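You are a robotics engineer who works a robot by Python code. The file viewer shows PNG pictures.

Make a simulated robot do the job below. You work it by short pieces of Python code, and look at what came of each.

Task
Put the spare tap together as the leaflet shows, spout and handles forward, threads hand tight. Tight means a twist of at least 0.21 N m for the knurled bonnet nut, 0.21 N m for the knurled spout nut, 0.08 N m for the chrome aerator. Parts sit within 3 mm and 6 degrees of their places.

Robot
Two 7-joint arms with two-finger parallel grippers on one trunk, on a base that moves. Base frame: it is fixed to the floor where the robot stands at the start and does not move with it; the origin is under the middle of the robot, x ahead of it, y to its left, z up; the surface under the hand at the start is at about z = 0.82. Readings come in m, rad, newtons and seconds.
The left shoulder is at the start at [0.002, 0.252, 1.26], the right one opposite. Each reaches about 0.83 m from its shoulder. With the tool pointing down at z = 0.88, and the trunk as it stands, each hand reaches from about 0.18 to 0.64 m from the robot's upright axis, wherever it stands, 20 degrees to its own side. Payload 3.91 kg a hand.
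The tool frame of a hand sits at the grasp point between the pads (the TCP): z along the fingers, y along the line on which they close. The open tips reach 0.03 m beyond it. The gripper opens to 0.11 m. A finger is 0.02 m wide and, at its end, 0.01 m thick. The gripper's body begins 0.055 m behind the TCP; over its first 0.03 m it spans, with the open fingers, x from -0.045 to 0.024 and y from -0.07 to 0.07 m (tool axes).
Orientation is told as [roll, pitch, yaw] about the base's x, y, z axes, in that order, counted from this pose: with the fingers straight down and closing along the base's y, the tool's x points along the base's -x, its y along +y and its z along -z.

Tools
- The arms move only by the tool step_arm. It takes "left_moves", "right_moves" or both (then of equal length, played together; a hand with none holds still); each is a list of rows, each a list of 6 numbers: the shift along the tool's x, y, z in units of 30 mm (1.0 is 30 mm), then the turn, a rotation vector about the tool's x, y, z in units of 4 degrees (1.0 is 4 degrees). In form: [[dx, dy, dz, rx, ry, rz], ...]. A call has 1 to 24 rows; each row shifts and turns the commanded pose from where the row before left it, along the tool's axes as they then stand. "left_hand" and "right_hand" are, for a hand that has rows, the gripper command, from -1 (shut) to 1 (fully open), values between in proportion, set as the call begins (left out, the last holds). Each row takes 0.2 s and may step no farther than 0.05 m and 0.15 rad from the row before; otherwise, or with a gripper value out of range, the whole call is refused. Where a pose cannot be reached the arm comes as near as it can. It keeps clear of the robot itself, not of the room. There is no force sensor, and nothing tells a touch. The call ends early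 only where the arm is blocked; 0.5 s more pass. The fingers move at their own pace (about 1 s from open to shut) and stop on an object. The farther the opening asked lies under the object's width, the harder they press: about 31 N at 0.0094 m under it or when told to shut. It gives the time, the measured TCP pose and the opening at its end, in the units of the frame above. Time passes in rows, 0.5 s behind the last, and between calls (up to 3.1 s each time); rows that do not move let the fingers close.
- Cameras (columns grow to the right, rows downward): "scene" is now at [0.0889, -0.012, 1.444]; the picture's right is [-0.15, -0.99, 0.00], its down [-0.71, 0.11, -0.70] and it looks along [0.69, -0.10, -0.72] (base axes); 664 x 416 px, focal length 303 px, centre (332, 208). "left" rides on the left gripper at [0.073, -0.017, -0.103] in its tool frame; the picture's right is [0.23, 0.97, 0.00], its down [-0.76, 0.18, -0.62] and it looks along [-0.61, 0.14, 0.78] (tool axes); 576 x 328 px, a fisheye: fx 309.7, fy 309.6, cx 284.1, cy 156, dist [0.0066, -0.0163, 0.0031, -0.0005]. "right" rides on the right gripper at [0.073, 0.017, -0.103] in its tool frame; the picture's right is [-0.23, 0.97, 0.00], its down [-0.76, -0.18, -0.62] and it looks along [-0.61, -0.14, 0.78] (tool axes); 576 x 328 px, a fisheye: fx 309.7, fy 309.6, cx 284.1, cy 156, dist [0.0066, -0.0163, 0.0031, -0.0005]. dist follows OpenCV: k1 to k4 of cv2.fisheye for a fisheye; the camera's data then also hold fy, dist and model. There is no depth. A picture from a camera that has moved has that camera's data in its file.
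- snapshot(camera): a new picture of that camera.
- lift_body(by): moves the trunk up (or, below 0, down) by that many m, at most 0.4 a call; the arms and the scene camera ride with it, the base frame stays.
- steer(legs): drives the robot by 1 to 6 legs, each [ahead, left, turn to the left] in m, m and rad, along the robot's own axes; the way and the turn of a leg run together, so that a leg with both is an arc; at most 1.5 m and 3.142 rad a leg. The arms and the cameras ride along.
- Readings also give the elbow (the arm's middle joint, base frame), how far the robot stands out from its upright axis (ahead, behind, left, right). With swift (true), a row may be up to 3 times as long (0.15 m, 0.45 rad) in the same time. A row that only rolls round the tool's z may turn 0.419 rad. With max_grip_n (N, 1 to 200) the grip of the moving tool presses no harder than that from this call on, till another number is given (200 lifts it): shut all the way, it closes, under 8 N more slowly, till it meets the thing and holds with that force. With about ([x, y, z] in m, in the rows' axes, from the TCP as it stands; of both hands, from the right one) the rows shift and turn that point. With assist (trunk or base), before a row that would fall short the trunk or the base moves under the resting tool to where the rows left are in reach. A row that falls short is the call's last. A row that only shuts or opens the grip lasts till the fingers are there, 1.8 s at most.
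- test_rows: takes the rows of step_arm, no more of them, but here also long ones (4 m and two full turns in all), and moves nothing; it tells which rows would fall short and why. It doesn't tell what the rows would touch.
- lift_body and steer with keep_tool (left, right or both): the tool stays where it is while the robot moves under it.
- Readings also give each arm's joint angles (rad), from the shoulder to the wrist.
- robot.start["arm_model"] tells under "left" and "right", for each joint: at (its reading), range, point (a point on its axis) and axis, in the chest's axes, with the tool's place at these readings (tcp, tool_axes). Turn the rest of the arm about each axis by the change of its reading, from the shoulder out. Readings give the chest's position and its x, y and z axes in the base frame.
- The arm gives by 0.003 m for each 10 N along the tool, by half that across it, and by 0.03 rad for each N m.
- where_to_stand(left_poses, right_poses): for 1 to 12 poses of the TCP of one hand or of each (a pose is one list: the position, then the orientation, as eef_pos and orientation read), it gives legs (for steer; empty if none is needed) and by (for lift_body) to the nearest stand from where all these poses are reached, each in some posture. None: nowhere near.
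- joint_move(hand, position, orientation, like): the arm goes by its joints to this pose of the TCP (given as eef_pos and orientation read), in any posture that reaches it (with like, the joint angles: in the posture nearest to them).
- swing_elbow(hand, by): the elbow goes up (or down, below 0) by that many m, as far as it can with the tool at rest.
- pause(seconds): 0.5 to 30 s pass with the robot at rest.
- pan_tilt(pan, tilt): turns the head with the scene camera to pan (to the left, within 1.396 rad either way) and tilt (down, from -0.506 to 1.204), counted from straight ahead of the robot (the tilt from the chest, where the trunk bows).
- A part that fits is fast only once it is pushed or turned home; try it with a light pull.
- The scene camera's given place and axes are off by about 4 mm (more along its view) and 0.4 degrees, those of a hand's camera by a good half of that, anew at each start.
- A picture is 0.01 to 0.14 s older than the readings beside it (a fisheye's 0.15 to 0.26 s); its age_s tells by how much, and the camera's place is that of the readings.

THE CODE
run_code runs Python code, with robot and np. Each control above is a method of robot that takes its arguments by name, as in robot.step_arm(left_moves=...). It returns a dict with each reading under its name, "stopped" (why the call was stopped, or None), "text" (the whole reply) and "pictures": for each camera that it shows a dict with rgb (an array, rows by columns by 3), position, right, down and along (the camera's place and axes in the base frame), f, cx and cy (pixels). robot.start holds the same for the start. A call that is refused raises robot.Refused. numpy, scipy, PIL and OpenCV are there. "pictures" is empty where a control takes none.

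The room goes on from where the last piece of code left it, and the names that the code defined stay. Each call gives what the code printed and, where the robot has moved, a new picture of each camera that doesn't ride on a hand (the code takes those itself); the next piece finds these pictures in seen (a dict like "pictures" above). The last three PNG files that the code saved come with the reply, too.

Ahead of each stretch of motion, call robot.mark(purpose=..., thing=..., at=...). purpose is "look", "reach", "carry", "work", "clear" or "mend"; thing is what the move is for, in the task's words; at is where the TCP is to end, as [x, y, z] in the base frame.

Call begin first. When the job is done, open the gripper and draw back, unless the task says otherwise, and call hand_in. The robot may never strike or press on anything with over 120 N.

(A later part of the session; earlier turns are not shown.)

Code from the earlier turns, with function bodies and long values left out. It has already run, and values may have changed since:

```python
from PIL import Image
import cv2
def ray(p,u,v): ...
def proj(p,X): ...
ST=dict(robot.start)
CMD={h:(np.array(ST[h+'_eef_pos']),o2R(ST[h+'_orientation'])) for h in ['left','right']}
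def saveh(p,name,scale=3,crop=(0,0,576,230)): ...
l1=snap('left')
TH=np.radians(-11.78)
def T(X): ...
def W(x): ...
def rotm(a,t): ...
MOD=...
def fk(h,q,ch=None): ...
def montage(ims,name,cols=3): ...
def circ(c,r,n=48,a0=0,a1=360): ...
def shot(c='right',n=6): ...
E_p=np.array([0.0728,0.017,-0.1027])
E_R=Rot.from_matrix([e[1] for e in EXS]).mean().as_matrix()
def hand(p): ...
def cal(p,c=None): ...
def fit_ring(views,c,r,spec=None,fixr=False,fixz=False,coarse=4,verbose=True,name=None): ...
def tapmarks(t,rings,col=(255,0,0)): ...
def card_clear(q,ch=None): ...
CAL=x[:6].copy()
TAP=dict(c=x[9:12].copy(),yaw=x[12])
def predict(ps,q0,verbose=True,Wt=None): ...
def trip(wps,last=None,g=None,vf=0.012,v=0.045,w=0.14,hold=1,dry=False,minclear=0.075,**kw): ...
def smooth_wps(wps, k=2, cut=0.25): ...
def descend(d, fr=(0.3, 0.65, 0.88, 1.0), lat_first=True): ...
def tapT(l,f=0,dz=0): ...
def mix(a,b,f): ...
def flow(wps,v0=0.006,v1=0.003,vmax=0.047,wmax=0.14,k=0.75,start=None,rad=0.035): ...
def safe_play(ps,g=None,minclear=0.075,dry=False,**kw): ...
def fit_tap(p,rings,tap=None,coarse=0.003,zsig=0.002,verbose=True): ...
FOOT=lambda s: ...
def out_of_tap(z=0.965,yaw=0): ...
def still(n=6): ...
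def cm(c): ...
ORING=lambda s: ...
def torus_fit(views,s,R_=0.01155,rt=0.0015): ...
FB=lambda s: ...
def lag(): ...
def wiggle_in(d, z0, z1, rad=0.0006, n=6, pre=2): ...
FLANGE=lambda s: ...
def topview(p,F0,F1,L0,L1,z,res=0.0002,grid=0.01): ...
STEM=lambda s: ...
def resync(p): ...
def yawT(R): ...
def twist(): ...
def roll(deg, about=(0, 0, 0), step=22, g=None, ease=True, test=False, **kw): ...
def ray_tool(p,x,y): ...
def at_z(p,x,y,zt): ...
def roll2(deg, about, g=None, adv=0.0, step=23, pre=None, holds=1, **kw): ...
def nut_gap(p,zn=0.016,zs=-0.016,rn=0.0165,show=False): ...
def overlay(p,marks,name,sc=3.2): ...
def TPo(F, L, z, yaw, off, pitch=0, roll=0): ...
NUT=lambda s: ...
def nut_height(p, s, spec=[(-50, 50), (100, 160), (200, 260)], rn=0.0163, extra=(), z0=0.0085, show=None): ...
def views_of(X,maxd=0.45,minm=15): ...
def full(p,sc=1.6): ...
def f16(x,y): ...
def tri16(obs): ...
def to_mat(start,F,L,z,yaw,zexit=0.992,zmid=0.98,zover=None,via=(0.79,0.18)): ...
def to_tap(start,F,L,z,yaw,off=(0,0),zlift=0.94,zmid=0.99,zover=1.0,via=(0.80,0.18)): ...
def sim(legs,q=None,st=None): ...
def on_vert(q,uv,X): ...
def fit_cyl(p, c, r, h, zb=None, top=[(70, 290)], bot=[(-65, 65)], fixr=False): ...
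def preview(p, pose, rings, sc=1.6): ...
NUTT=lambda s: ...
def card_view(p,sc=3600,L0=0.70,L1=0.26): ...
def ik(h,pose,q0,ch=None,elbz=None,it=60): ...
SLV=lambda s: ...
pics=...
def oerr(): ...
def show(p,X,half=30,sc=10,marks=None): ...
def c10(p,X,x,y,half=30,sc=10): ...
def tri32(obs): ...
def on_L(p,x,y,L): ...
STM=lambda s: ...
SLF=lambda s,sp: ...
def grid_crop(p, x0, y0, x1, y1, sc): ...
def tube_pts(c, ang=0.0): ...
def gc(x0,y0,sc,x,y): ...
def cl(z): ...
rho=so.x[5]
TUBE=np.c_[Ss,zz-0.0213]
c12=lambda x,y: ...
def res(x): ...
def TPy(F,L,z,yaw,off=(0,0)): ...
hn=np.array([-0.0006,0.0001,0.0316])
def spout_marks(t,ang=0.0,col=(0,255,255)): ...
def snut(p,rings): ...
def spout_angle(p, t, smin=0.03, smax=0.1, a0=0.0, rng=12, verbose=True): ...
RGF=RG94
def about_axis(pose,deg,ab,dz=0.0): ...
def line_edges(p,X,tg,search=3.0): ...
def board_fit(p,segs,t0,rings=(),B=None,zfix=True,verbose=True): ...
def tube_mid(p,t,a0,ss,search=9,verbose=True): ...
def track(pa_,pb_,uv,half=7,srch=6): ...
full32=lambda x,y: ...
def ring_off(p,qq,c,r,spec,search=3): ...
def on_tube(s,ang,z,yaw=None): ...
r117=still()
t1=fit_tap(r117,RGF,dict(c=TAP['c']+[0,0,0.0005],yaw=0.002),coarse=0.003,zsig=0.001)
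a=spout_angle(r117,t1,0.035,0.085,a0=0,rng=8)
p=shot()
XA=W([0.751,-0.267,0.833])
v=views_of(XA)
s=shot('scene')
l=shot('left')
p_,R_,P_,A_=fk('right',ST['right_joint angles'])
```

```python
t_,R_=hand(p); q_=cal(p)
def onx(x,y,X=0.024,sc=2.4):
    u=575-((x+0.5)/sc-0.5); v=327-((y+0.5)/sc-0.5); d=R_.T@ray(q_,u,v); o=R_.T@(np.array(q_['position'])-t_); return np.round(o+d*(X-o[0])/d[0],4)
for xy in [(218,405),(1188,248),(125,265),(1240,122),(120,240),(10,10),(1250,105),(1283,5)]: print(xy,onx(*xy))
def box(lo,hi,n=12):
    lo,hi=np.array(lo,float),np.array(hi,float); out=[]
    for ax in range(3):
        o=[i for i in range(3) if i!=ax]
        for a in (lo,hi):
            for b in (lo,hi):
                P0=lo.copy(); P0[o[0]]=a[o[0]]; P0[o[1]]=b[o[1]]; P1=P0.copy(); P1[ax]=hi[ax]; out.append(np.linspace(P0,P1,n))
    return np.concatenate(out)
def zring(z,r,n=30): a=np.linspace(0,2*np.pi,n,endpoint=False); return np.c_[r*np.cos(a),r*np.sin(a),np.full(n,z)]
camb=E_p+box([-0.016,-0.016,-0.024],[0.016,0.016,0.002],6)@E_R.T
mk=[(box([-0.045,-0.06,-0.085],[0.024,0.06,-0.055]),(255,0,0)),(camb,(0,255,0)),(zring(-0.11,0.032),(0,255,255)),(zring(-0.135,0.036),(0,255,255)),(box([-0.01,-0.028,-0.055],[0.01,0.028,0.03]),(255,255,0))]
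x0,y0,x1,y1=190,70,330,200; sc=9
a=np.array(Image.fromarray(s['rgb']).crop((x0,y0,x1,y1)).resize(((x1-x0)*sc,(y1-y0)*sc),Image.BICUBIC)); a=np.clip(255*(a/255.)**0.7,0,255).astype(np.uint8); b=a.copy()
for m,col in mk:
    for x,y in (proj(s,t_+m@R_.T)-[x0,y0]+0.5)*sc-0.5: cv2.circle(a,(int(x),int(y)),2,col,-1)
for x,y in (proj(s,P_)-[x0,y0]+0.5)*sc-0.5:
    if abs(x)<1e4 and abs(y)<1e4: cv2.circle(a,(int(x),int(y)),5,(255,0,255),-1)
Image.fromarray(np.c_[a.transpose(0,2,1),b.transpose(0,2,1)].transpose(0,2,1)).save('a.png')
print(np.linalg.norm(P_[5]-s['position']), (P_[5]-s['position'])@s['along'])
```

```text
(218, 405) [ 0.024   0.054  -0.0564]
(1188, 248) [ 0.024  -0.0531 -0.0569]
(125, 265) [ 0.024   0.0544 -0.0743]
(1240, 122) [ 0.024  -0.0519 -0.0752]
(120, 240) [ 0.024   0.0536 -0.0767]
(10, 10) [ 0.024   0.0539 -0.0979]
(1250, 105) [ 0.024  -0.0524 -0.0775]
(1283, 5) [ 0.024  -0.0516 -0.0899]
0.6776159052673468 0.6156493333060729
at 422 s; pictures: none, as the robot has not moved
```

View /workdir/runs/start0/a.png

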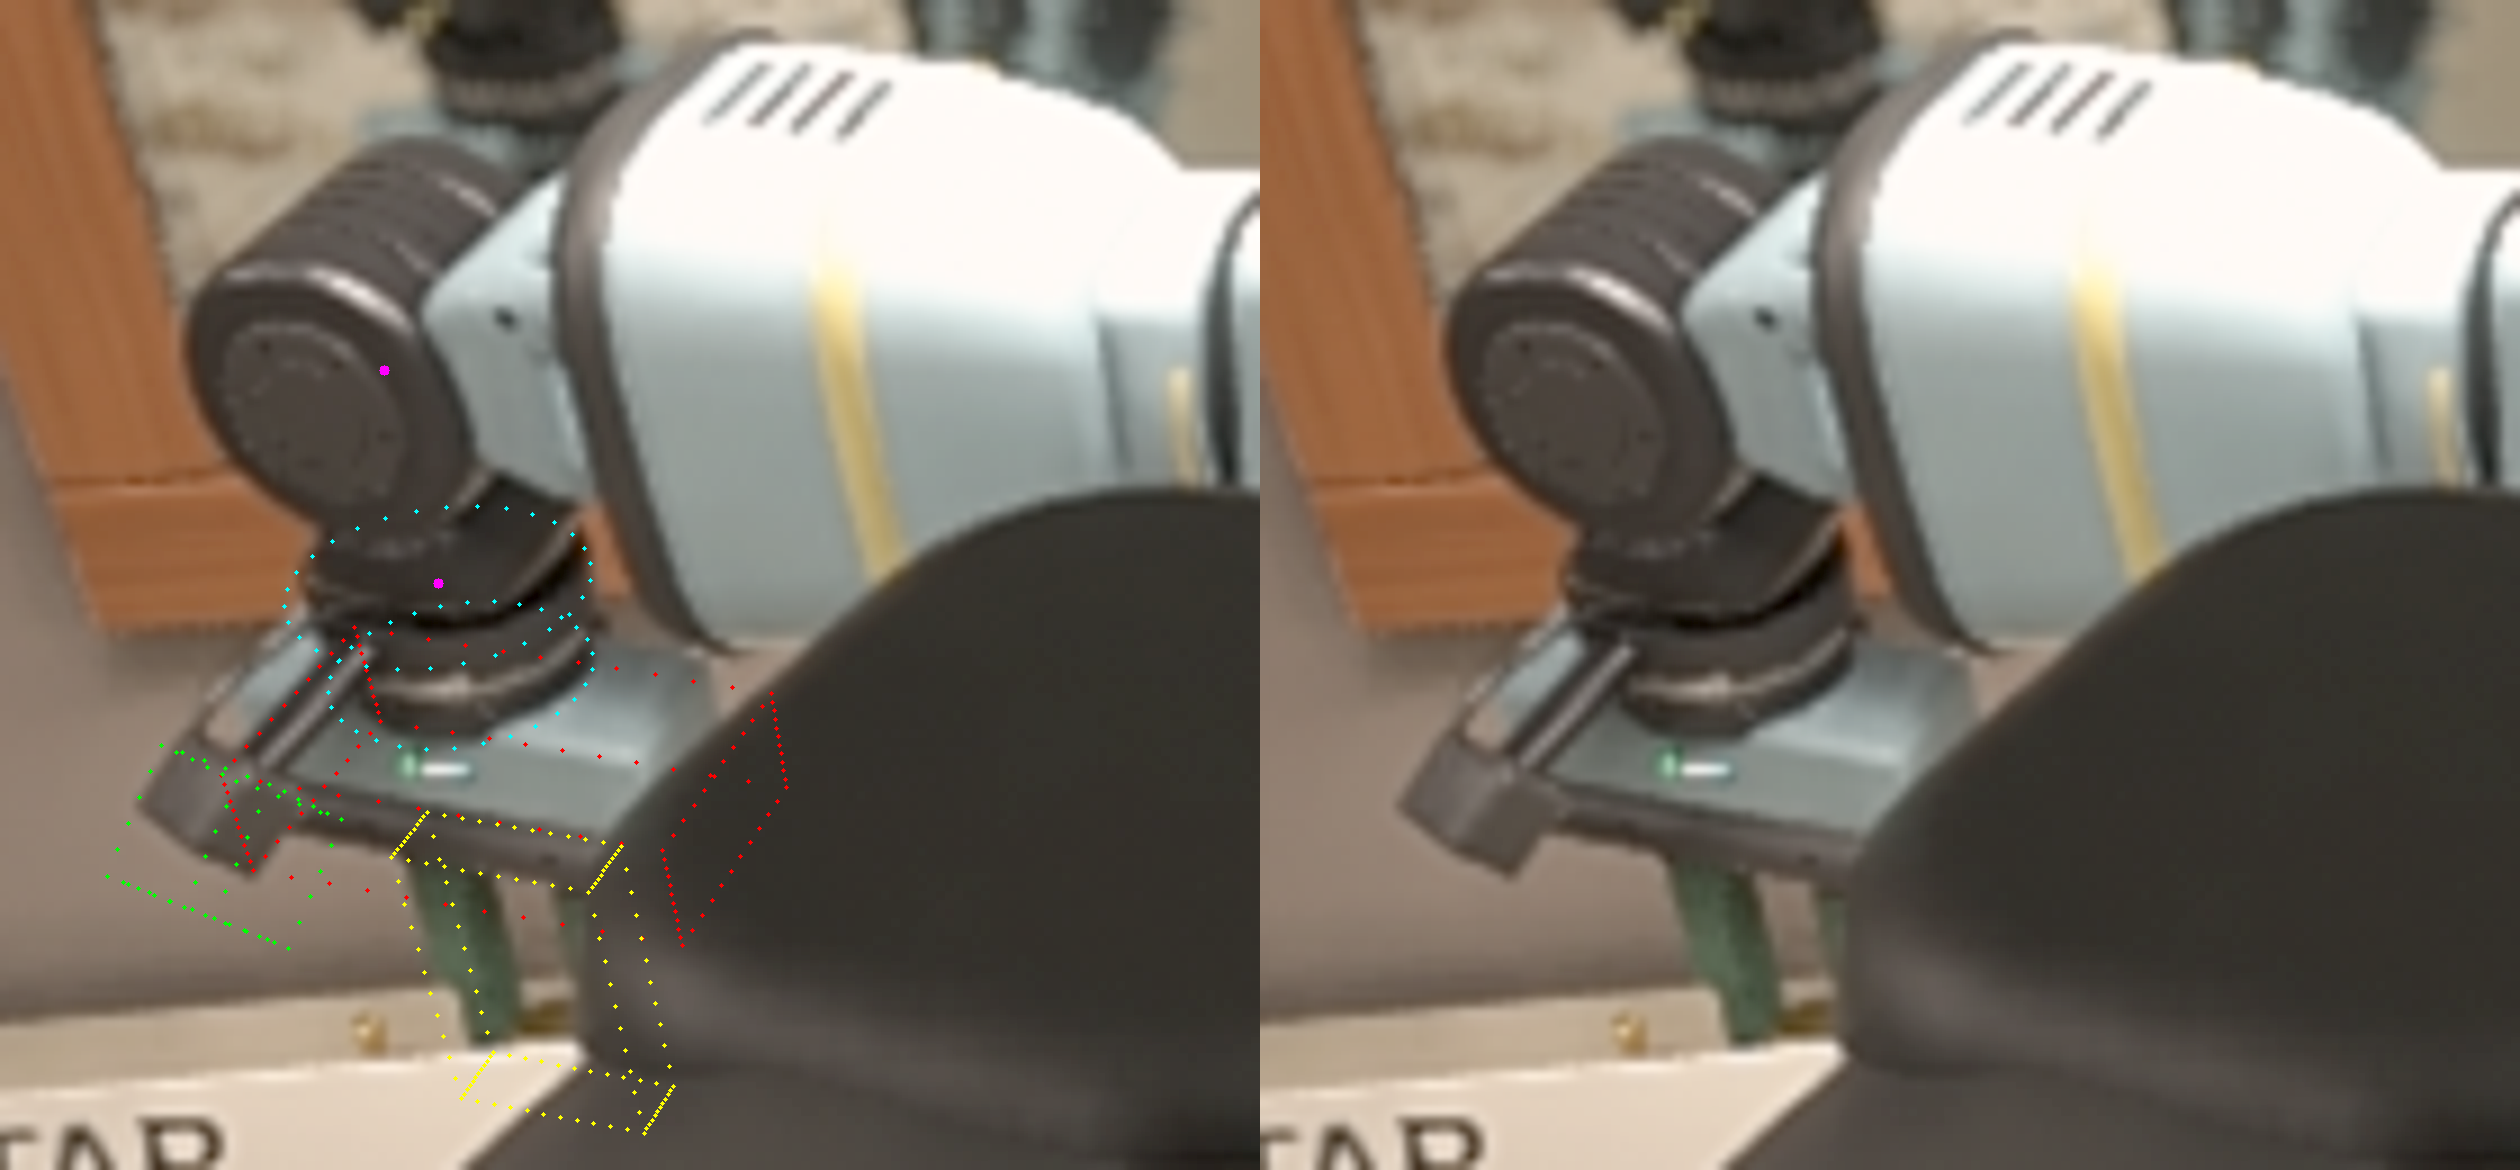

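```python
for k,v in list(globals().items()):
    if isinstance(v,dict) and 'rgbf' in v and 'pos0' in v and k[0]=='r' and k[1:].isdigit(): pics.setdefault(k,v)
v=views_of(XA); print(v)
ims=[]
AE={}
for k in ['r71','r70','r81','r80']:
    try:
        x=fit_cyl(pics[k],W([0.751,-0.267,0.840]),0.012,0.014,zb=0.826,top=[(0,360)],bot=[(-60,60)]); AE[k]=x
        ims.append(show(pics[k],XA,30,10,[(circ(x[:3],x[3],40),(0,255,255)),(circ(x[:3]-[0,0,x[4]],x[3],40),(255,0,0))]))
        ims.append(show(pics[k],XA,30,10))
    except Exception as e: print(k,e)
montage(ims,'a.png',4)
```

```text
[(0.183, 'r81', 99, 82), (0.184, 'r71', 163, 137), (0.214, 'r70', 178, 95), (0.223, 'r80', 129, 59), (0.278, 'r6', 410, 199), (0.351, 'r10', 202, 199), (0.384, 'r4', 183, 175), (0.384, 'r5', 181, 174), (0.391, 'r0', 277, 198)]
cyl top [ 0.7509 -0.2682  0.8377] r 0.01202 h 0.0117 rms 0.74 tool [-0.0094 -0.0721  0.0316]
cyl top [ 0.7504 -0.2673  0.8392] r 0.01133 h 0.0132 rms 0.73 tool [-0.0022 -0.0724  0.0705]
cyl top [ 0.7516 -0.2667  0.8386] r 0.01193 h 0.0126 rms 0.77 tool [ 0.0353 -0.0942  0.0317]
cyl top [ 0.7511 -0.2673  0.8388] r 0.01088 h 0.0128 rms 0.59 tool [ 0.0314 -0.0988  0.0773]
at 422 s; pictures: none, as the robot has not moved
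```

View /workdir/runs/start0/a.png

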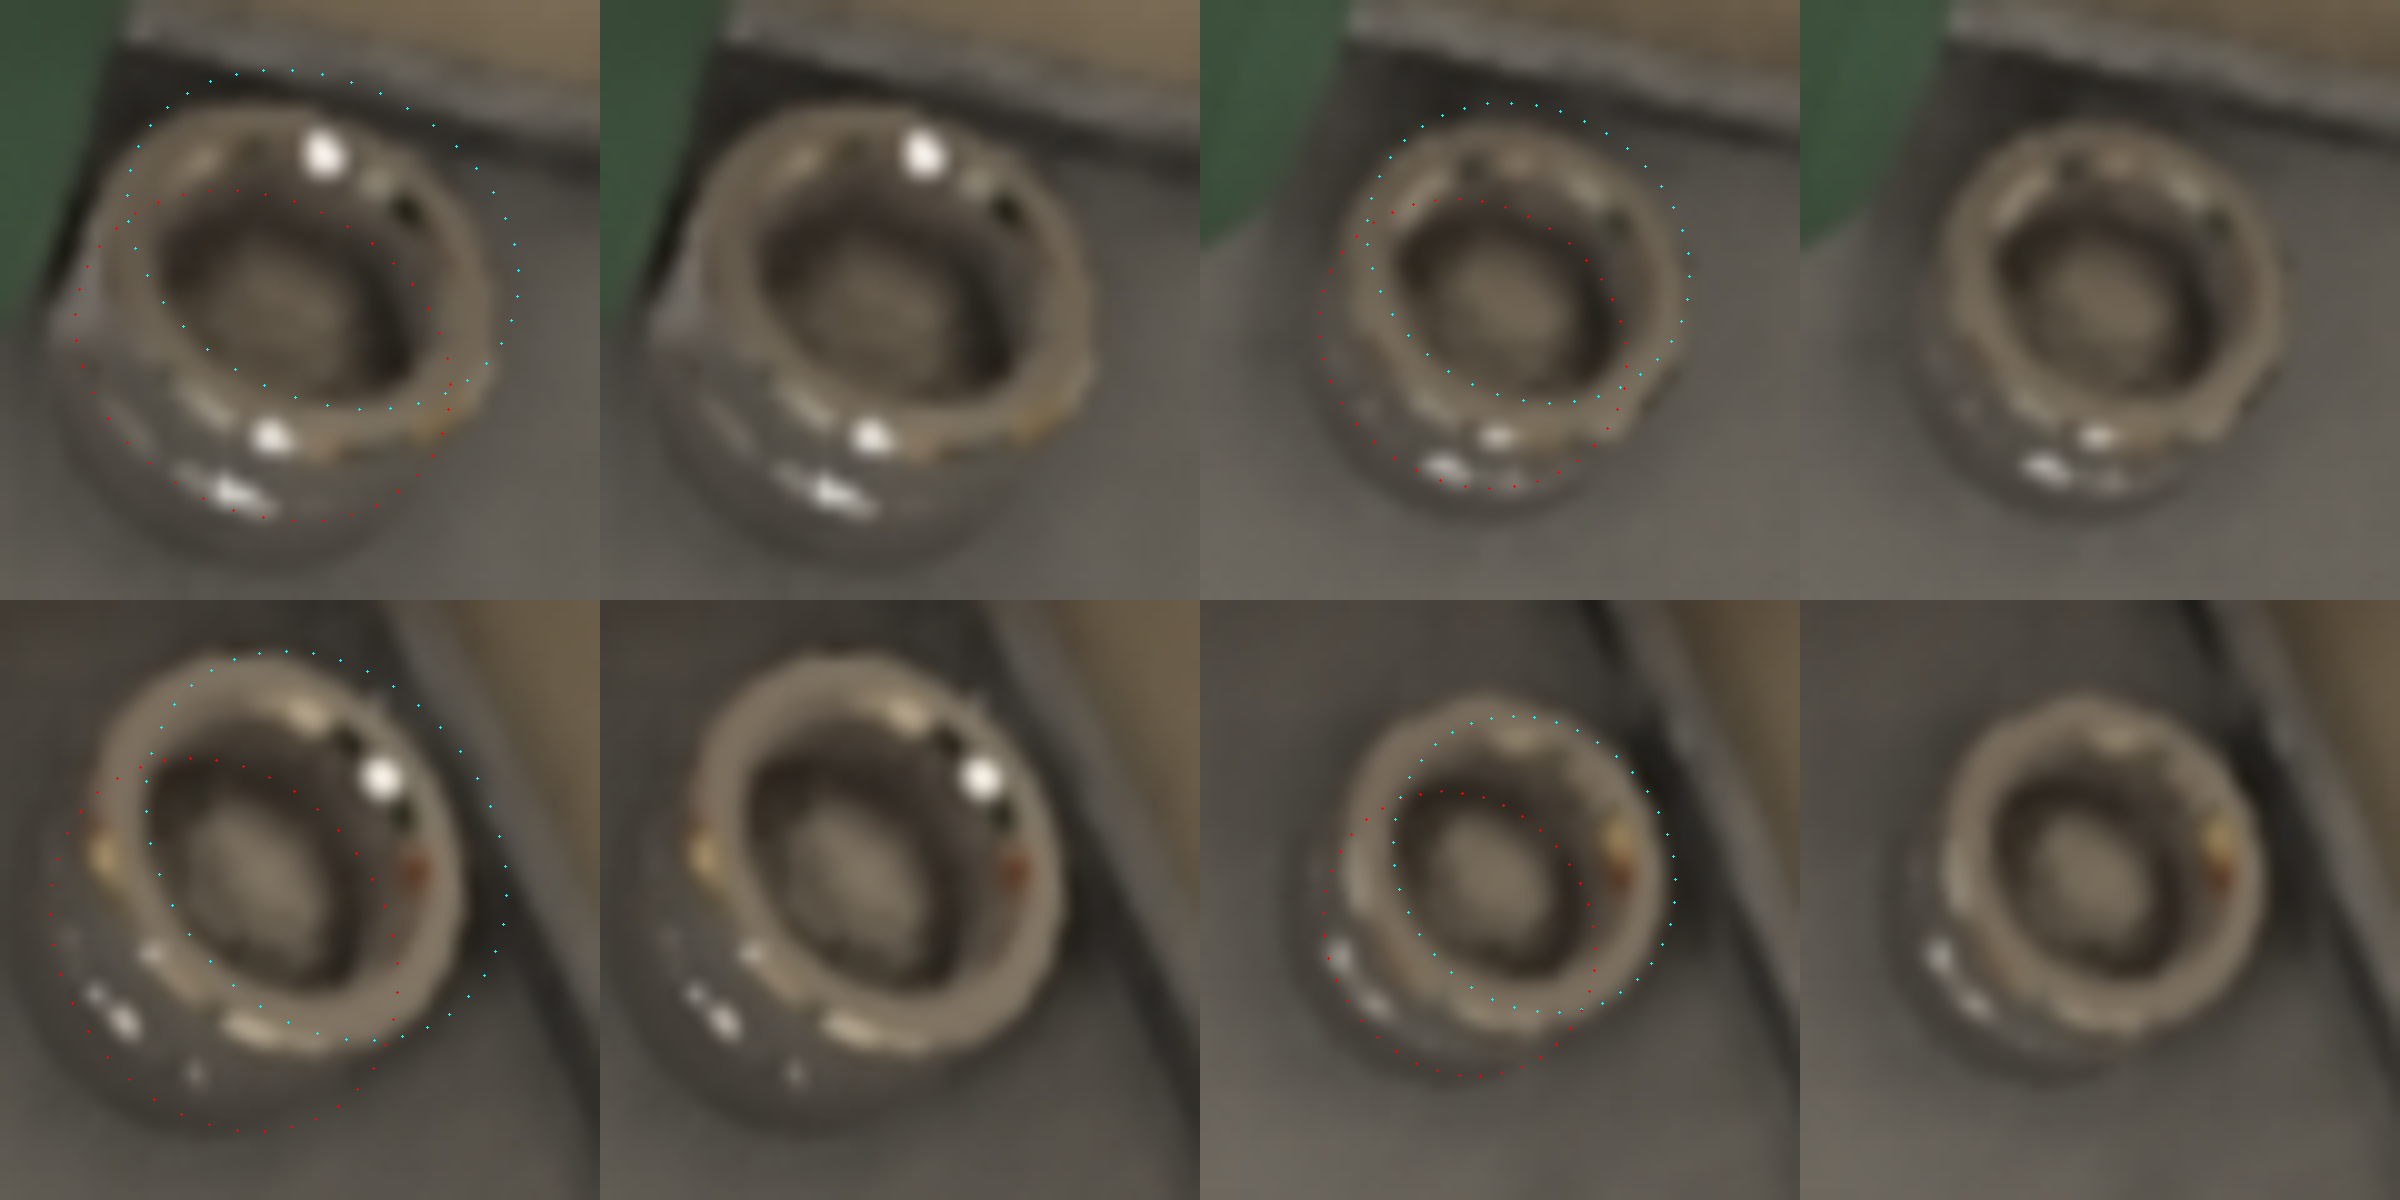

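```python
ims=[]
for k in ['r71','r70','r81','r80']:
    c,r=fit_ring([pics[k]],W([0.7485,-0.2652,0.839]),0.012,None,fixz=True,coarse=3)
    x=fit_cyl(pics[k],c,r,0.013,zb=0.826,top=[(0,360)],bot=[(-60,60)]); AE[k]=x
    ims.append(show(pics[k],XA,30,10,[(circ(x[:3],x[3],40),(0,255,255)),(circ(x[:3],0.009,40),(0,255,0)),(circ(x[:3]-[0,0,x[4]],x[3],40),(255,0,0))]))
montage(ims,'b.png',4)
saveh(pics['r81'],'c.png',2.4); saveh(pics['r70'],'d.png',2.4)
```

```text
ring T [ 0.7502 -0.2665  0.839 ] r 0.01233 rms [(0.64, 37)]
cyl top [ 0.7498 -0.2676  0.8377] r 0.01244 h 0.0117 rms 0.76 tool [-0.0083 -0.0727  0.0316]
ring T [ 0.7511 -0.2649  0.839 ] r 0.01191 rms [(0.45, 58)]
cyl top [ 0.751  -0.265   0.8388] r 0.01194 h 0.0128 rms 0.4 tool [-0.0005 -0.0708  0.0709]
ring T [ 0.7502 -0.2658  0.839 ] r 0.01189 rms [(0.54, 29)]
cyl top [ 0.7508 -0.2656  0.839 ] r 0.01146 h 0.013 rms 0.83 tool [ 0.036  -0.0931  0.0312]
ring T [ 0.7518 -0.2651  0.839 ] r 0.01215 rms [(0.28, 59)]
cyl top [ 0.752  -0.2654  0.8384] r 0.01219 h 0.0124 rms 0.26 tool [ 0.0305 -0.0969  0.0777]
at 422 s; pictures: c.png, d.png
```

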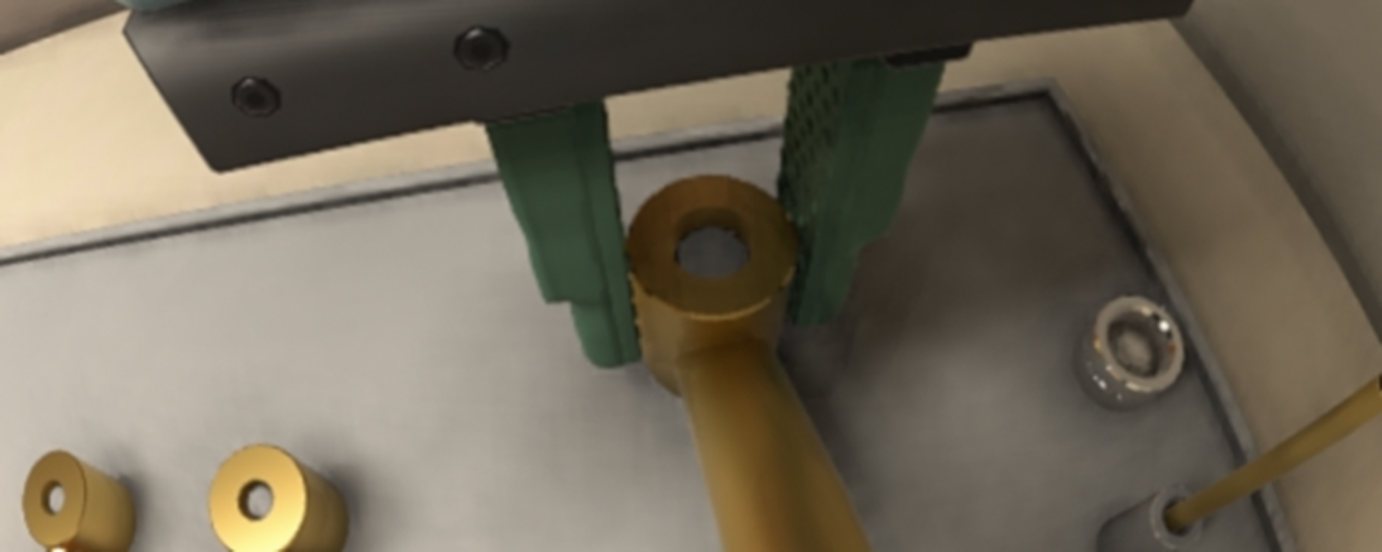

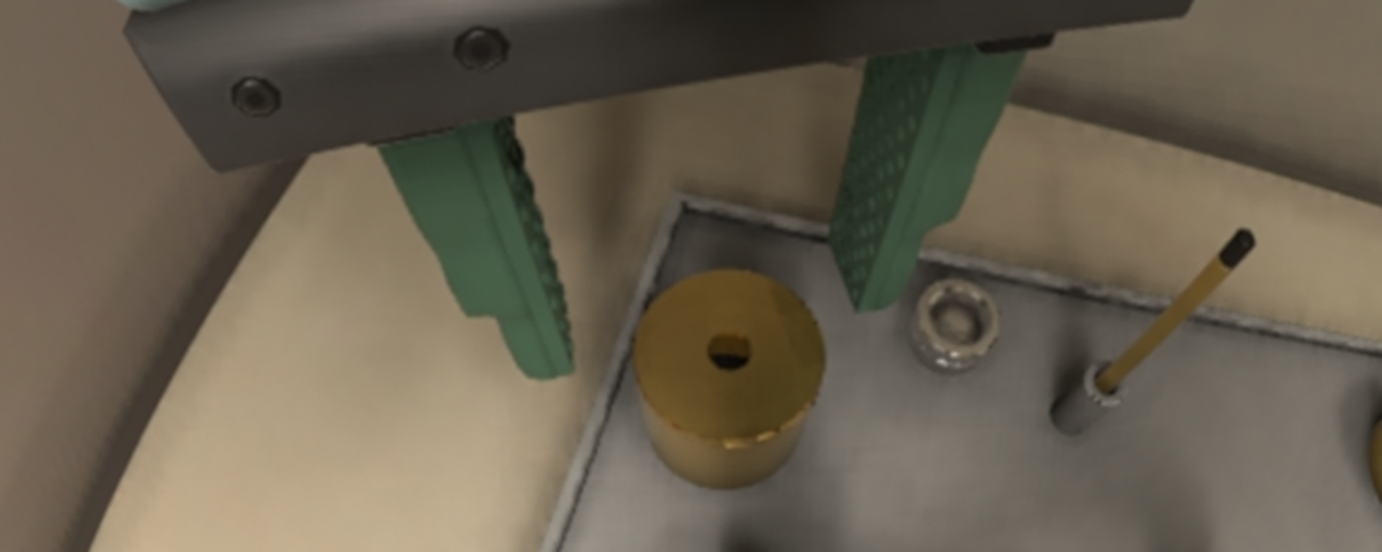

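```python
Xc=W([0.55,0.48,0.91])
for k,v in list(globals().items()):
    if isinstance(v,dict) and 'rgb' in v and 'position' in v and 'along' in v:
        try:
            d=Xc-np.array(v['position']); u,w_=proj(v,Xc)
            if d@np.array(v['along'])>0 and 0<u<v['rgb'].shape[1] and 0<w_<v['rgb'].shape[0] and T(v['position'])[0]<0.5: print(k,v['rgb'].shape,np.round(T(v['position']),2),round(np.linalg.norm(d),2),int(u),int(w_))
        except Exception as e: pass
```

```text
s (416, 664, 3) [0.22 0.27 1.44] 0.66 199 291
l1 (328, 576, 3) [0.26 0.43 1.14] 0.38 287 45
s1 (416, 664, 3) [0.09 0.01 1.44] 0.85 145 217
s0 (416, 664, 3) [0.09 0.01 1.44] 0.85 144 217
l0 (328, 576, 3) [0.33 0.15 1.18] 0.48 420 220
s2 (416, 664, 3) [0.09 0.01 1.44] 0.85 144 217
s3 (416, 664, 3) [0.11 0.27 1.44] 0.72 279 221
s4 (416, 664, 3) [0.11 0.27 1.44] 0.73 280 221
s5 (416, 664, 3) [0.13 0.27 1.44] 0.71 303 224
s14 (416, 664, 3) [0.22 0.27 1.44] 0.66 199 291
at 422 s; pictures: none, as the robot has not moved
```

```python
def rect(pic,L0,L1,f0,f1,n=1900):
    m=int(n*(f1-f0)*0.304/abs(L0-L1)); Ls=np.linspace(L0,L1,n); fs=np.linspace(f1,f0,m)
    LL,ff=np.meshgrid(Ls,fs); F=0.5+0.152*ff; Z=0.82+0.263*ff
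    X=np.stack([F*np.cos(TH)-LL*np.sin(TH),F*np.sin(TH)+LL*np.cos(TH),Z],-1)
    uv=proj(pic,X.reshape(-1,3)).reshape(m,n,2).astype(np.float32)
    return cv2.remap(pic['rgb'],uv[...,0],uv[...,1],cv2.INTER_CUBIC)
print(W([1,0,0]),W([0,0,0]))
Image.fromarray(rect(l1,0.72,0.25,-0.03,1.02)).save('c.png')
```

```text
[ 0.9789 -0.2042  0.    ] [0. 0. 0.]
at 422 s; pictures: c.png
```

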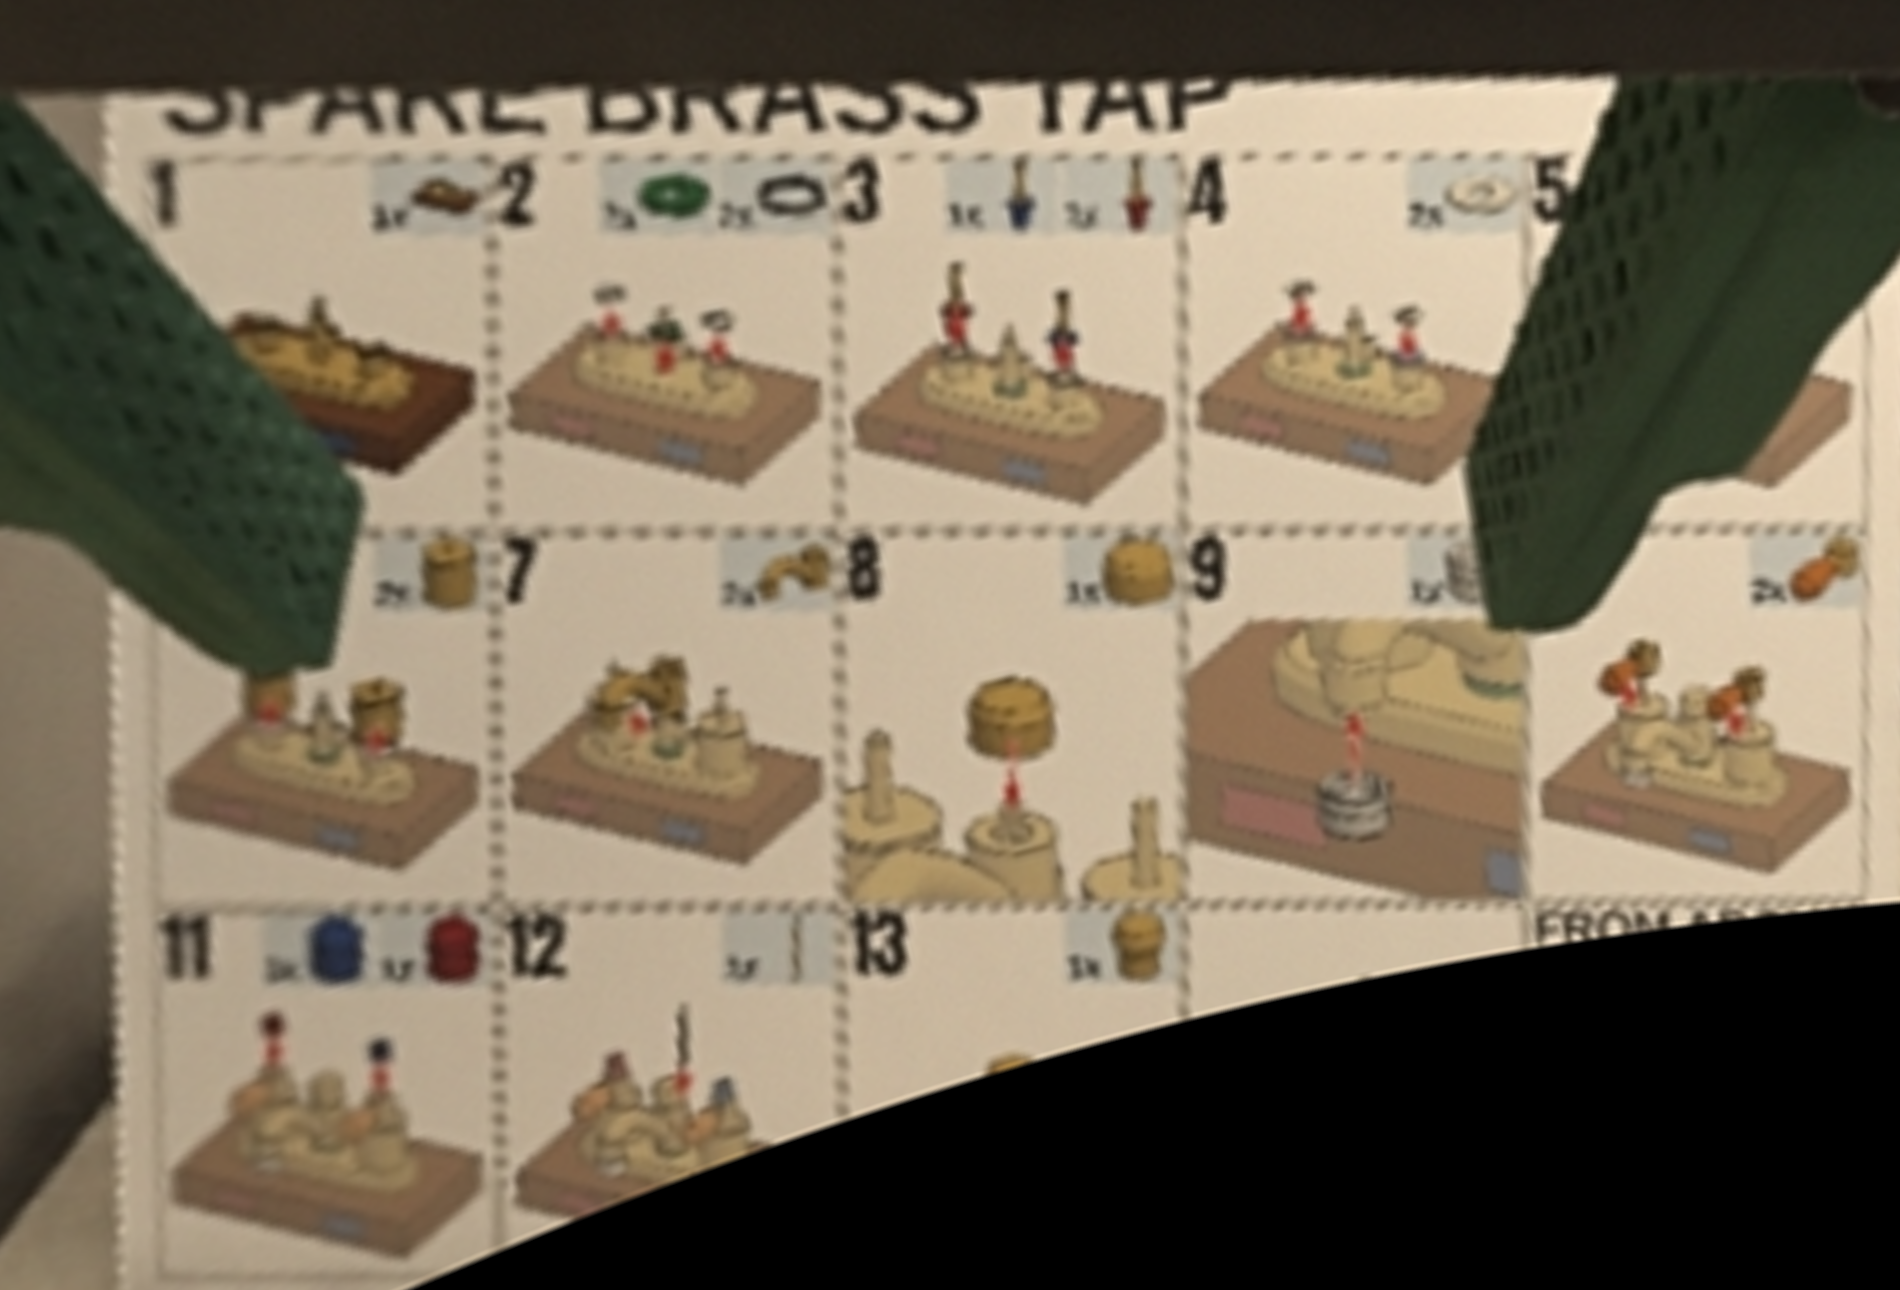

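```python
RW=rotm([0,0,1],TH)
def TA(A,phi,th,pad=(0,0,0.02),up=False):
    # pose whose tool point pad lies at table point A; the wrist stands toward azimuth phi, th from the vertical
    f,t=np.radians(phi),np.radians(th); z=-np.array([np.sin(t)*np.cos(f),np.sin(t)*np.sin(f),np.cos(t)]); x=np.array([np.cos(t)*np.cos(f),np.cos(t)*np.sin(f),-np.sin(t)])*(-1 if up else 1)
    R=RW@np.c_[x,np.cross(z,x),z]; return W(A)-R@np.asarray(pad,float),R
def surf(lo,hi,d=0.004):
    lo,hi=np.array(lo,float),np.array(hi,float); g=[np.linspace(a,b,max(2,int(np.ceil((b-a)/d))+1)) for a,b in zip(lo,hi)]
    G=np.stack(np.meshgrid(*g,indexing='ij'),-1).reshape(-1,3); return G[(np.isclose(G,lo)|np.isclose(G,hi)).any(1)]
HB=np.r_[surf([-0.045,-0.055,-0.105],[0.024,0.055,-0.055],0.006),np.concatenate([zring(z,0.033) for z in np.arange(-0.11,-0.16,-0.01)]),np.concatenate([zring(-0.19+0.05*np.sin(a),0.05*np.cos(a)) for a in np.linspace(-1.4,1.0,9)])]
HC=np.r_[E_p+surf([-0.016,-0.016,-0.026],[0.016,0.016,0.002],0.005)@E_R.T,np.concatenate([np.linspace([0.025,0.006+dy,-0.135+dz],[0.08,0.02+dy,-0.112+dz],10) for dy in(-0.014,0.014) for dz in(-0.006,0.008)])]
def HF(w):
    f=np.r_[surf([-0.01,w/2,0.0],[0.01,w/2+0.01,0.03],0.002),surf([-0.01,w/2,-0.055],[0.01,w/2+0.0145,0.002],0.002)]; return np.r_[f,f*[1,-1,1]]
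def sd_box(P,lo,hi):
    d=np.maximum(np.array(lo)-P,P-np.array(hi)); return np.linalg.norm(np.maximum(d,0),axis=1)+np.minimum(d.max(1),0)
def sd_cyl(P,F,L,r,z0,z1):
    d=np.c_[np.hypot(P[:,0]-F,P[:,1]-L)-r,np.maximum(z0-P[:,2],P[:,2]-z1)]; return np.linalg.norm(np.maximum(d,0),axis=1)+np.minimum(d.max(1),0)
def sd_card(P):
    e=np.array([0.152,0.263])/np.hypot(0.152,0.263); a=(P[:,0]-0.5)*e[0]+(P[:,2]-0.82)*e[1]; n=(P[:,0]-0.5)*e[1]-(P[:,2]-0.82)*e[0]
    return sd_box(np.c_[a,P[:,1],n],[0,0.264,-0.002],[0.304,0.70,0.004])
def sd_gus(P):
    e=np.array([0.61-0.665,0.13]); e/=np.linalg.norm(e); n=(P[:,0]-0.665)*e[1]-(P[:,2]-0.82)*e[0]
    d=np.c_[n,np.abs(P[:,1]-0.343)-0.003,P[:,2]-0.99]; return np.linalg.norm(np.maximum(d,0),axis=1)+np.minimum(d.max(1),0)
from scipy.spatial import cKDTree
TUBT=cKDTree(np.c_[0.8177-TUBE[:,0],np.full(len(TUBE),0.3877),0.8948+TUBE[:,1]])
OBS=dict(card=sd_card,gusset=sd_gus,tube=lambda P:TUBT.query(P)[0]-0.0095,
 tap=lambda P:np.min([sd_cyl(P,0.8177,0.3877,0.0147,0.85,0.934)]+[sd_cyl(P,0.8175,L,r,0.85,z) for L in(0.337,0.438) for r,z in((0.0212,0.909),(0.004,0.9385))]+[sd_box(P,[0.783,0.305,0.85],[0.855,0.47,0.871]),sd_box(P,[0.749,0.279,0.8],[0.887,0.495,0.851])],0),
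 table=lambda P:P[:,2]-0.826, walls=lambda P:np.minimum(P[:,1]+0.388,0.96-P[:,0]))
def clr(pose,w=0.024,obs=None,held=None):
    Pt=np.r_[HB,HC,HF(w)]
    if held is not None: Pt=np.r_[Pt,held]
    P=(pose[0]+Pt@pose[1].T)@RW
    return {k:round(float(f(P).min()),4) for k,f in (obs or OBS).items()}
OUT=np.array([0.708,0.3875])
for up in (False,True):
  for th in (35,45,50,55,60,70,80):
    for name,dx in(('mid',0.0),('edge',0.006)):
        pad=(dx if up else -dx,0,0.022); ok=[]
        for phi in range(225,330,2):
            c=clr(TA([*OUT,0.8985],phi,th,pad,up))
            if c['card']>0.008 and c['gusset']>0.008 and c['tube']>0.0015 and c['tap']>0.004 and c['table']>0.005: ok.append(phi)
        print('up' if up else 'down',th,name,(ok[0],ok[-1],ok[-1]-ok[0]) if ok else None)
```

```text
down 35 mid None
down 35 edge (271, 279, 8)
down 45 mid (267, 275, 8)
down 45 edge (265, 291, 26)
down 50 mid (261, 281, 20)
down 50 edge (259, 295, 36)
down 55 mid (255, 289, 34)
down 55 edge (255, 301, 46)
down 60 mid (251, 295, 44)
down 60 edge (251, 295, 44)
down 70 mid (251, 293, 42)
down 70 edge (251, 293, 42)
down 80 mid None
down 80 edge None
up 35 mid None
up 35 edge (271, 279, 8)
up 45 mid (267, 275, 8)
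up 45 edge (265, 291, 26)
up 50 mid (261, 281, 20)
up 50 edge (259, 293, 34)
up 55 mid (255, 289, 34)
up 55 edge (255, 293, 38)
up 60 mid (251, 293, 42)
up 60 edge (251, 293, 42)
up 70 mid (251, 293, 42)
up 70 edge (251, 293, 42)
up 80 mid (253, 279, 26)
up 80 edge (253, 279, 26)
at 422 s; pictures: none, as the robot has not moved
```

```python
def padfor(th,over=0.005,gap=0.0008,up=False):
    # tool point at the aerator's bottom centre when the lower tip corner is 'gap' above the surface and the tip reaches 'over' past the axis
    t=np.radians(th); s=-1 if up else 1
    c=np.array([0.01*s,0,0.03]); zup=np.array([-np.sin(t)*s,0,-np.cos(t)]); inn=np.array([-np.cos(t)*s,0,np.sin(t)])
    return c-gap*zup-over*inn
for up in (False,True):
  for th in (52,55,58,62,66,70,74):
    for over in (0.0,0.003):
        pad=padfor(th,over,up=up); ok=[]; why=None
        for phi in range(235,320,1):
            c=clr(TA([*OUT,0.905-0.0125],phi,th,pad,up))
            g=c['card']>0.008 and c['gusset']>0.008 and c['tube']>0.0012 and c['tap']>0.004 and c['table']>0.005
            if g: ok.append(phi)
            elif ok and why is None: why=c
        print('up' if up else 'down',th,over,(ok[0],ok[-1],ok[-1]-ok[0]) if ok else None,why and {k:why[k] for k in('tube','tap','table')})
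```

```text
down 52 0.0 None None
down 52 0.003 None None
down 55 0.0 (256, 264, 8) {'tube': 0.0012, 'tap': 0.0464, 'table': 0.0673}
down 55 0.003 None None
down 58 0.0 (253, 276, 23) {'tube': 0.0012, 'tap': 0.0338, 'table': 0.0631}
down 58 0.003 (254, 257, 3) {'tube': 0.0012, 'tap': 0.0463, 'table': 0.0631}
down 62 0.0 (248, 284, 36) {'tube': 0.0011, 'tap': 0.0205, 'table': 0.0511}
down 62 0.003 (249, 275, 26) {'tube': 0.0012, 'tap': 0.0325, 'table': 0.0511}
down 66 0.0 (249, 289, 40) {'tube': 0.0012, 'tap': 0.0113, 'table': 0.0393}
down 66 0.003 (250, 285, 35) {'tube': 0.0009, 'tap': 0.0163, 'table': 0.0393}
down 70 0.0 (249, 293, 44) {'tube': 0.0017, 'tap': 0.0039, 'table': 0.0275}
down 70 0.003 (250, 291, 41) {'tube': 0.001, 'tap': 0.0068, 'table': 0.0275}
down 74 0.0 (249, 293, 44) {'tube': 0.0037, 'tap': 0.0033, 'table': 0.016}
down 74 0.003 (250, 293, 43) {'tube': 0.0023, 'tap': 0.0034, 'table': 0.016}
up 52 0.0 None None
up 52 0.003 None None
up 55 0.0 (256, 264, 8) {'tube': 0.0012, 'tap': 0.0464, 'table': 0.0673}
up 55 0.003 None None
up 58 0.0 (253, 276, 23) {'tube': 0.0012, 'tap': 0.0322, 'table': 0.0673}
up 58 0.003 (254, 257, 3) {'tube': 0.0012, 'tap': 0.0463, 'table': 0.0673}
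up 62 0.0 (248, 284, 36) {'tube': 0.0011, 'tap': 0.0179, 'table': 0.0673}
up 62 0.003 (249, 275, 26) {'tube': 0.0012, 'tap': 0.0321, 'table': 0.0673}
up 66 0.0 (249, 289, 40) {'tube': 0.0012, 'tap': 0.0095, 'table': 0.0673}
up 66 0.003 (250, 285, 35) {'tube': 0.0009, 'tap': 0.0155, 'table': 0.0673}
up 70 0.0 (249, 293, 44) {'tube': 0.0017, 'tap': 0.0033, 'table': 0.0635}
up 70 0.003 (250, 291, 41) {'tube': 0.001, 'tap': 0.0064, 'table': 0.0635}
up 74 0.0 (249, 293, 44) {'tube': 0.0037, 'tap': 0.0033, 'table': 0.0571}
up 74 0.003 (250, 293, 43) {'tube': 0.0023, 'tap': 0.0033, 'table': 0.0571}
at 422 s; pictures: none, as the robot has not moved
```

```python
def topview(pic,F0,F1,L0,L1,z=0.826,res=0.0004):
    Fs=np.arange(F1,F0,-res); Ls=np.arange(L1,L0,-res); LL,FF=np.meshgrid(Ls,Fs)
    X=np.stack([FF,LL,np.full_like(FF,z)],-1)@RW.T; q=cal(pic)
    uv=proj(q,X.reshape(-1,3)).reshape(*FF.shape,2).astype(np.float32); a=cv2.remap(pic['rgb'],uv[...,0],uv[...,1],cv2.INTER_CUBIC)
    for F in np.arange(np.ceil(F0/0.05)*0.05,F1,0.05):
        for L in np.arange(np.ceil(L0/0.05)*0.05,L1,0.05):
            x,y=int((L1-L)/res),int((F1-F)/res); cv2.circle(a,(x,y),2,(255,0,0),-1)
            if abs(round(L/0.05))%2==0 and abs(round(F/0.05))%2==0: cv2.putText(a,'%.1f,%.1f'%(F,L),(x+3,y-3),0,0.4,(255,0,0),1)
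    return a
v=views_of(W([0.64,-0.22,0.826])); print(v)
montage([topview(pics[k],0.48,0.84,-0.32,-0.02,res=0.0005) for d,k,u,vv in v[:6]],'c.png',3)
AER=np.array([0.7512,-0.2652,0.826]); q0=np.array(ST['right_joint angles'])
rs=np.random.RandomState(0)
def sols(pose,elbz,n=25):
    out=[]
    for i in range(n):
        qq=np.r_[q0[:4]+rs.randn(4)*0.3,rs.uniform(-2.8,2.8),rs.uniform(-1.5,1.5),rs.uniform(-3,3)]
        q,e=ik('right',pose,qq,elbz=elbz,it=80)
        if e<2e-4 and not any(np.abs(q-o).max()<0.05 for o in out): out.append(q)
    return [q for q in out if abs(fk('right',q)[2][3][2]-elbz)<0.005]
for name,pose in (('pick',TA(AER,158,63,padfor(63,0.0015,up=True),True)),('tap250',TA([*OUT,0.8925],250,63,padfor(63,0.0015,up=True),True)),('tap283',TA([*OUT,0.8925],283,63,padfor(63,0.0015,up=True),True))):
    for ez in (1.0,1.06,1.12,1.18):
        for q in sols(pose,ez,12): print(name,ez,np.round(q,2),np.round(T(fk('right',q)[2][3]),2),card_clear(q))
```

```text
[(0.197, 'r76', 393, 145), (0.22, 'r71', 17, 34), (0.225, 'r75', 377, 112), (0.253, 'r6', 270, 186), (0.285, 'r10', 182, 101), (0.32, 'r5', 180, 82), (0.321, 'r4', 182, 83), (0.327, 'r0', 318, 118), (0.341, 'r31', 31, 191), (0.352, 'r30', 42, 174), (0.413, 'r3', 34, 70)]
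pick 1.0 [-0.55  0.15  1.27  1.49  0.56 -0.34 -3.  ] [ 0.3  -0.08  1.  ] (np.float64(0.418), np.float64(0.38), np.float64(0.379))
pick 1.0 [-0.55  0.15  1.27  1.49 -2.58  0.34  0.14] [ 0.3  -0.08  1.  ] (np.float64(0.418), np.float64(0.38), np.float64(0.379))
pick 1.06 [-0.81  0.27  0.99  1.49 -0.14 -0.26 -1.95] [ 0.3  -0.14  1.06] (np.float64(0.448), np.float64(0.69), np.float64(0.379))
pick 1.12 [-1.03  0.44  0.76  1.49 -0.65 -0.38 -1.11] [ 0.33 -0.17  1.12] (np.float64(0.457), np.float64(0.9), np.float64(0.379))
tap250 1.0 [-0.26  0.61  0.23  1.98 -2.16  0.59 -0.37] [ 0.47 -0.04  1.  ] (np.float64(0.064), np.float64(1.0), np.float64(0.319))
tap250 1.0 [-0.26  0.61  0.23  1.98  0.98 -0.59  2.77] [ 0.47 -0.04  1.  ] (np.float64(0.064), np.float64(1.0), np.float64(0.319))
tap250 1.06 [-0.31  0.9   0.06  1.98 -2.37  0.35  0.06] [ 0.52 -0.07  1.06] (np.float64(0.064), np.float64(1.0), np.float64(0.325))
tap250 1.12 [-0.29  1.15 -0.15  1.98  0.05 -0.23 -2.17] [ 0.58 -0.07  1.12] (np.float64(0.064), np.float64(1.0), np.float64(0.318))
tap250 1.18 [ 0.06  1.39 -0.68  1.98 -0.73 -0.33 -1.19] [ 0.62 -0.04  1.18] (np.float64(0.064), np.float64(1.0), np.float64(0.304))
tap250 1.18 [ 0.06  1.39 -0.68  1.98  2.41  0.33  1.95] [ 0.62 -0.04  1.18] (np.float64(0.064), np.float64(1.0), np.float64(0.304))
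tap283 1.0 [-0.01  0.66  0.29  1.61  1.67 -1.15  1.91] [0.51 0.   1.  ] (np.float64(0.132), np.float64(0.83), np.float64(0.269))
tap283 1.0 [-0.01  0.66  0.29  1.61 -1.47  1.15 -1.23] [0.51 0.   1.  ] (np.float64(0.132), np.float64(0.83), np.float64(0.269))
tap283 1.06 [-0.07  0.93  0.05  1.61 -1.16  0.86 -1.32] [ 0.56 -0.03  1.06] (np.float64(0.136), np.float64(0.9), np.float64(0.292))
tap283 1.06 [-0.07  0.93  0.05  1.61  1.99 -0.86  1.82] [ 0.56 -0.03  1.06] (np.float64(0.136), np.float64(0.9), np.float64(0.292))
tap283 1.12 [-0.03  1.17 -0.24  1.61 -0.77  0.65 -1.54] [ 0.6  -0.04  1.12] (np.float64(0.137), np.float64(0.9), np.float64(0.295))
tap283 1.12 [-0.03  1.17 -0.24  1.61  2.37 -0.65  1.6 ] [ 0.6  -0.04  1.12] (np.float64(0.137), np.float64(0.9), np.float64(0.295))
tap283 1.18 [ 0.41  1.37 -0.91  1.61 -0.19  0.53 -1.95] [ 0.63 -0.02  1.18] (np.float64(0.136), np.float64(0.9), np.float64(0.289))
at 422 s; pictures: c.png
```

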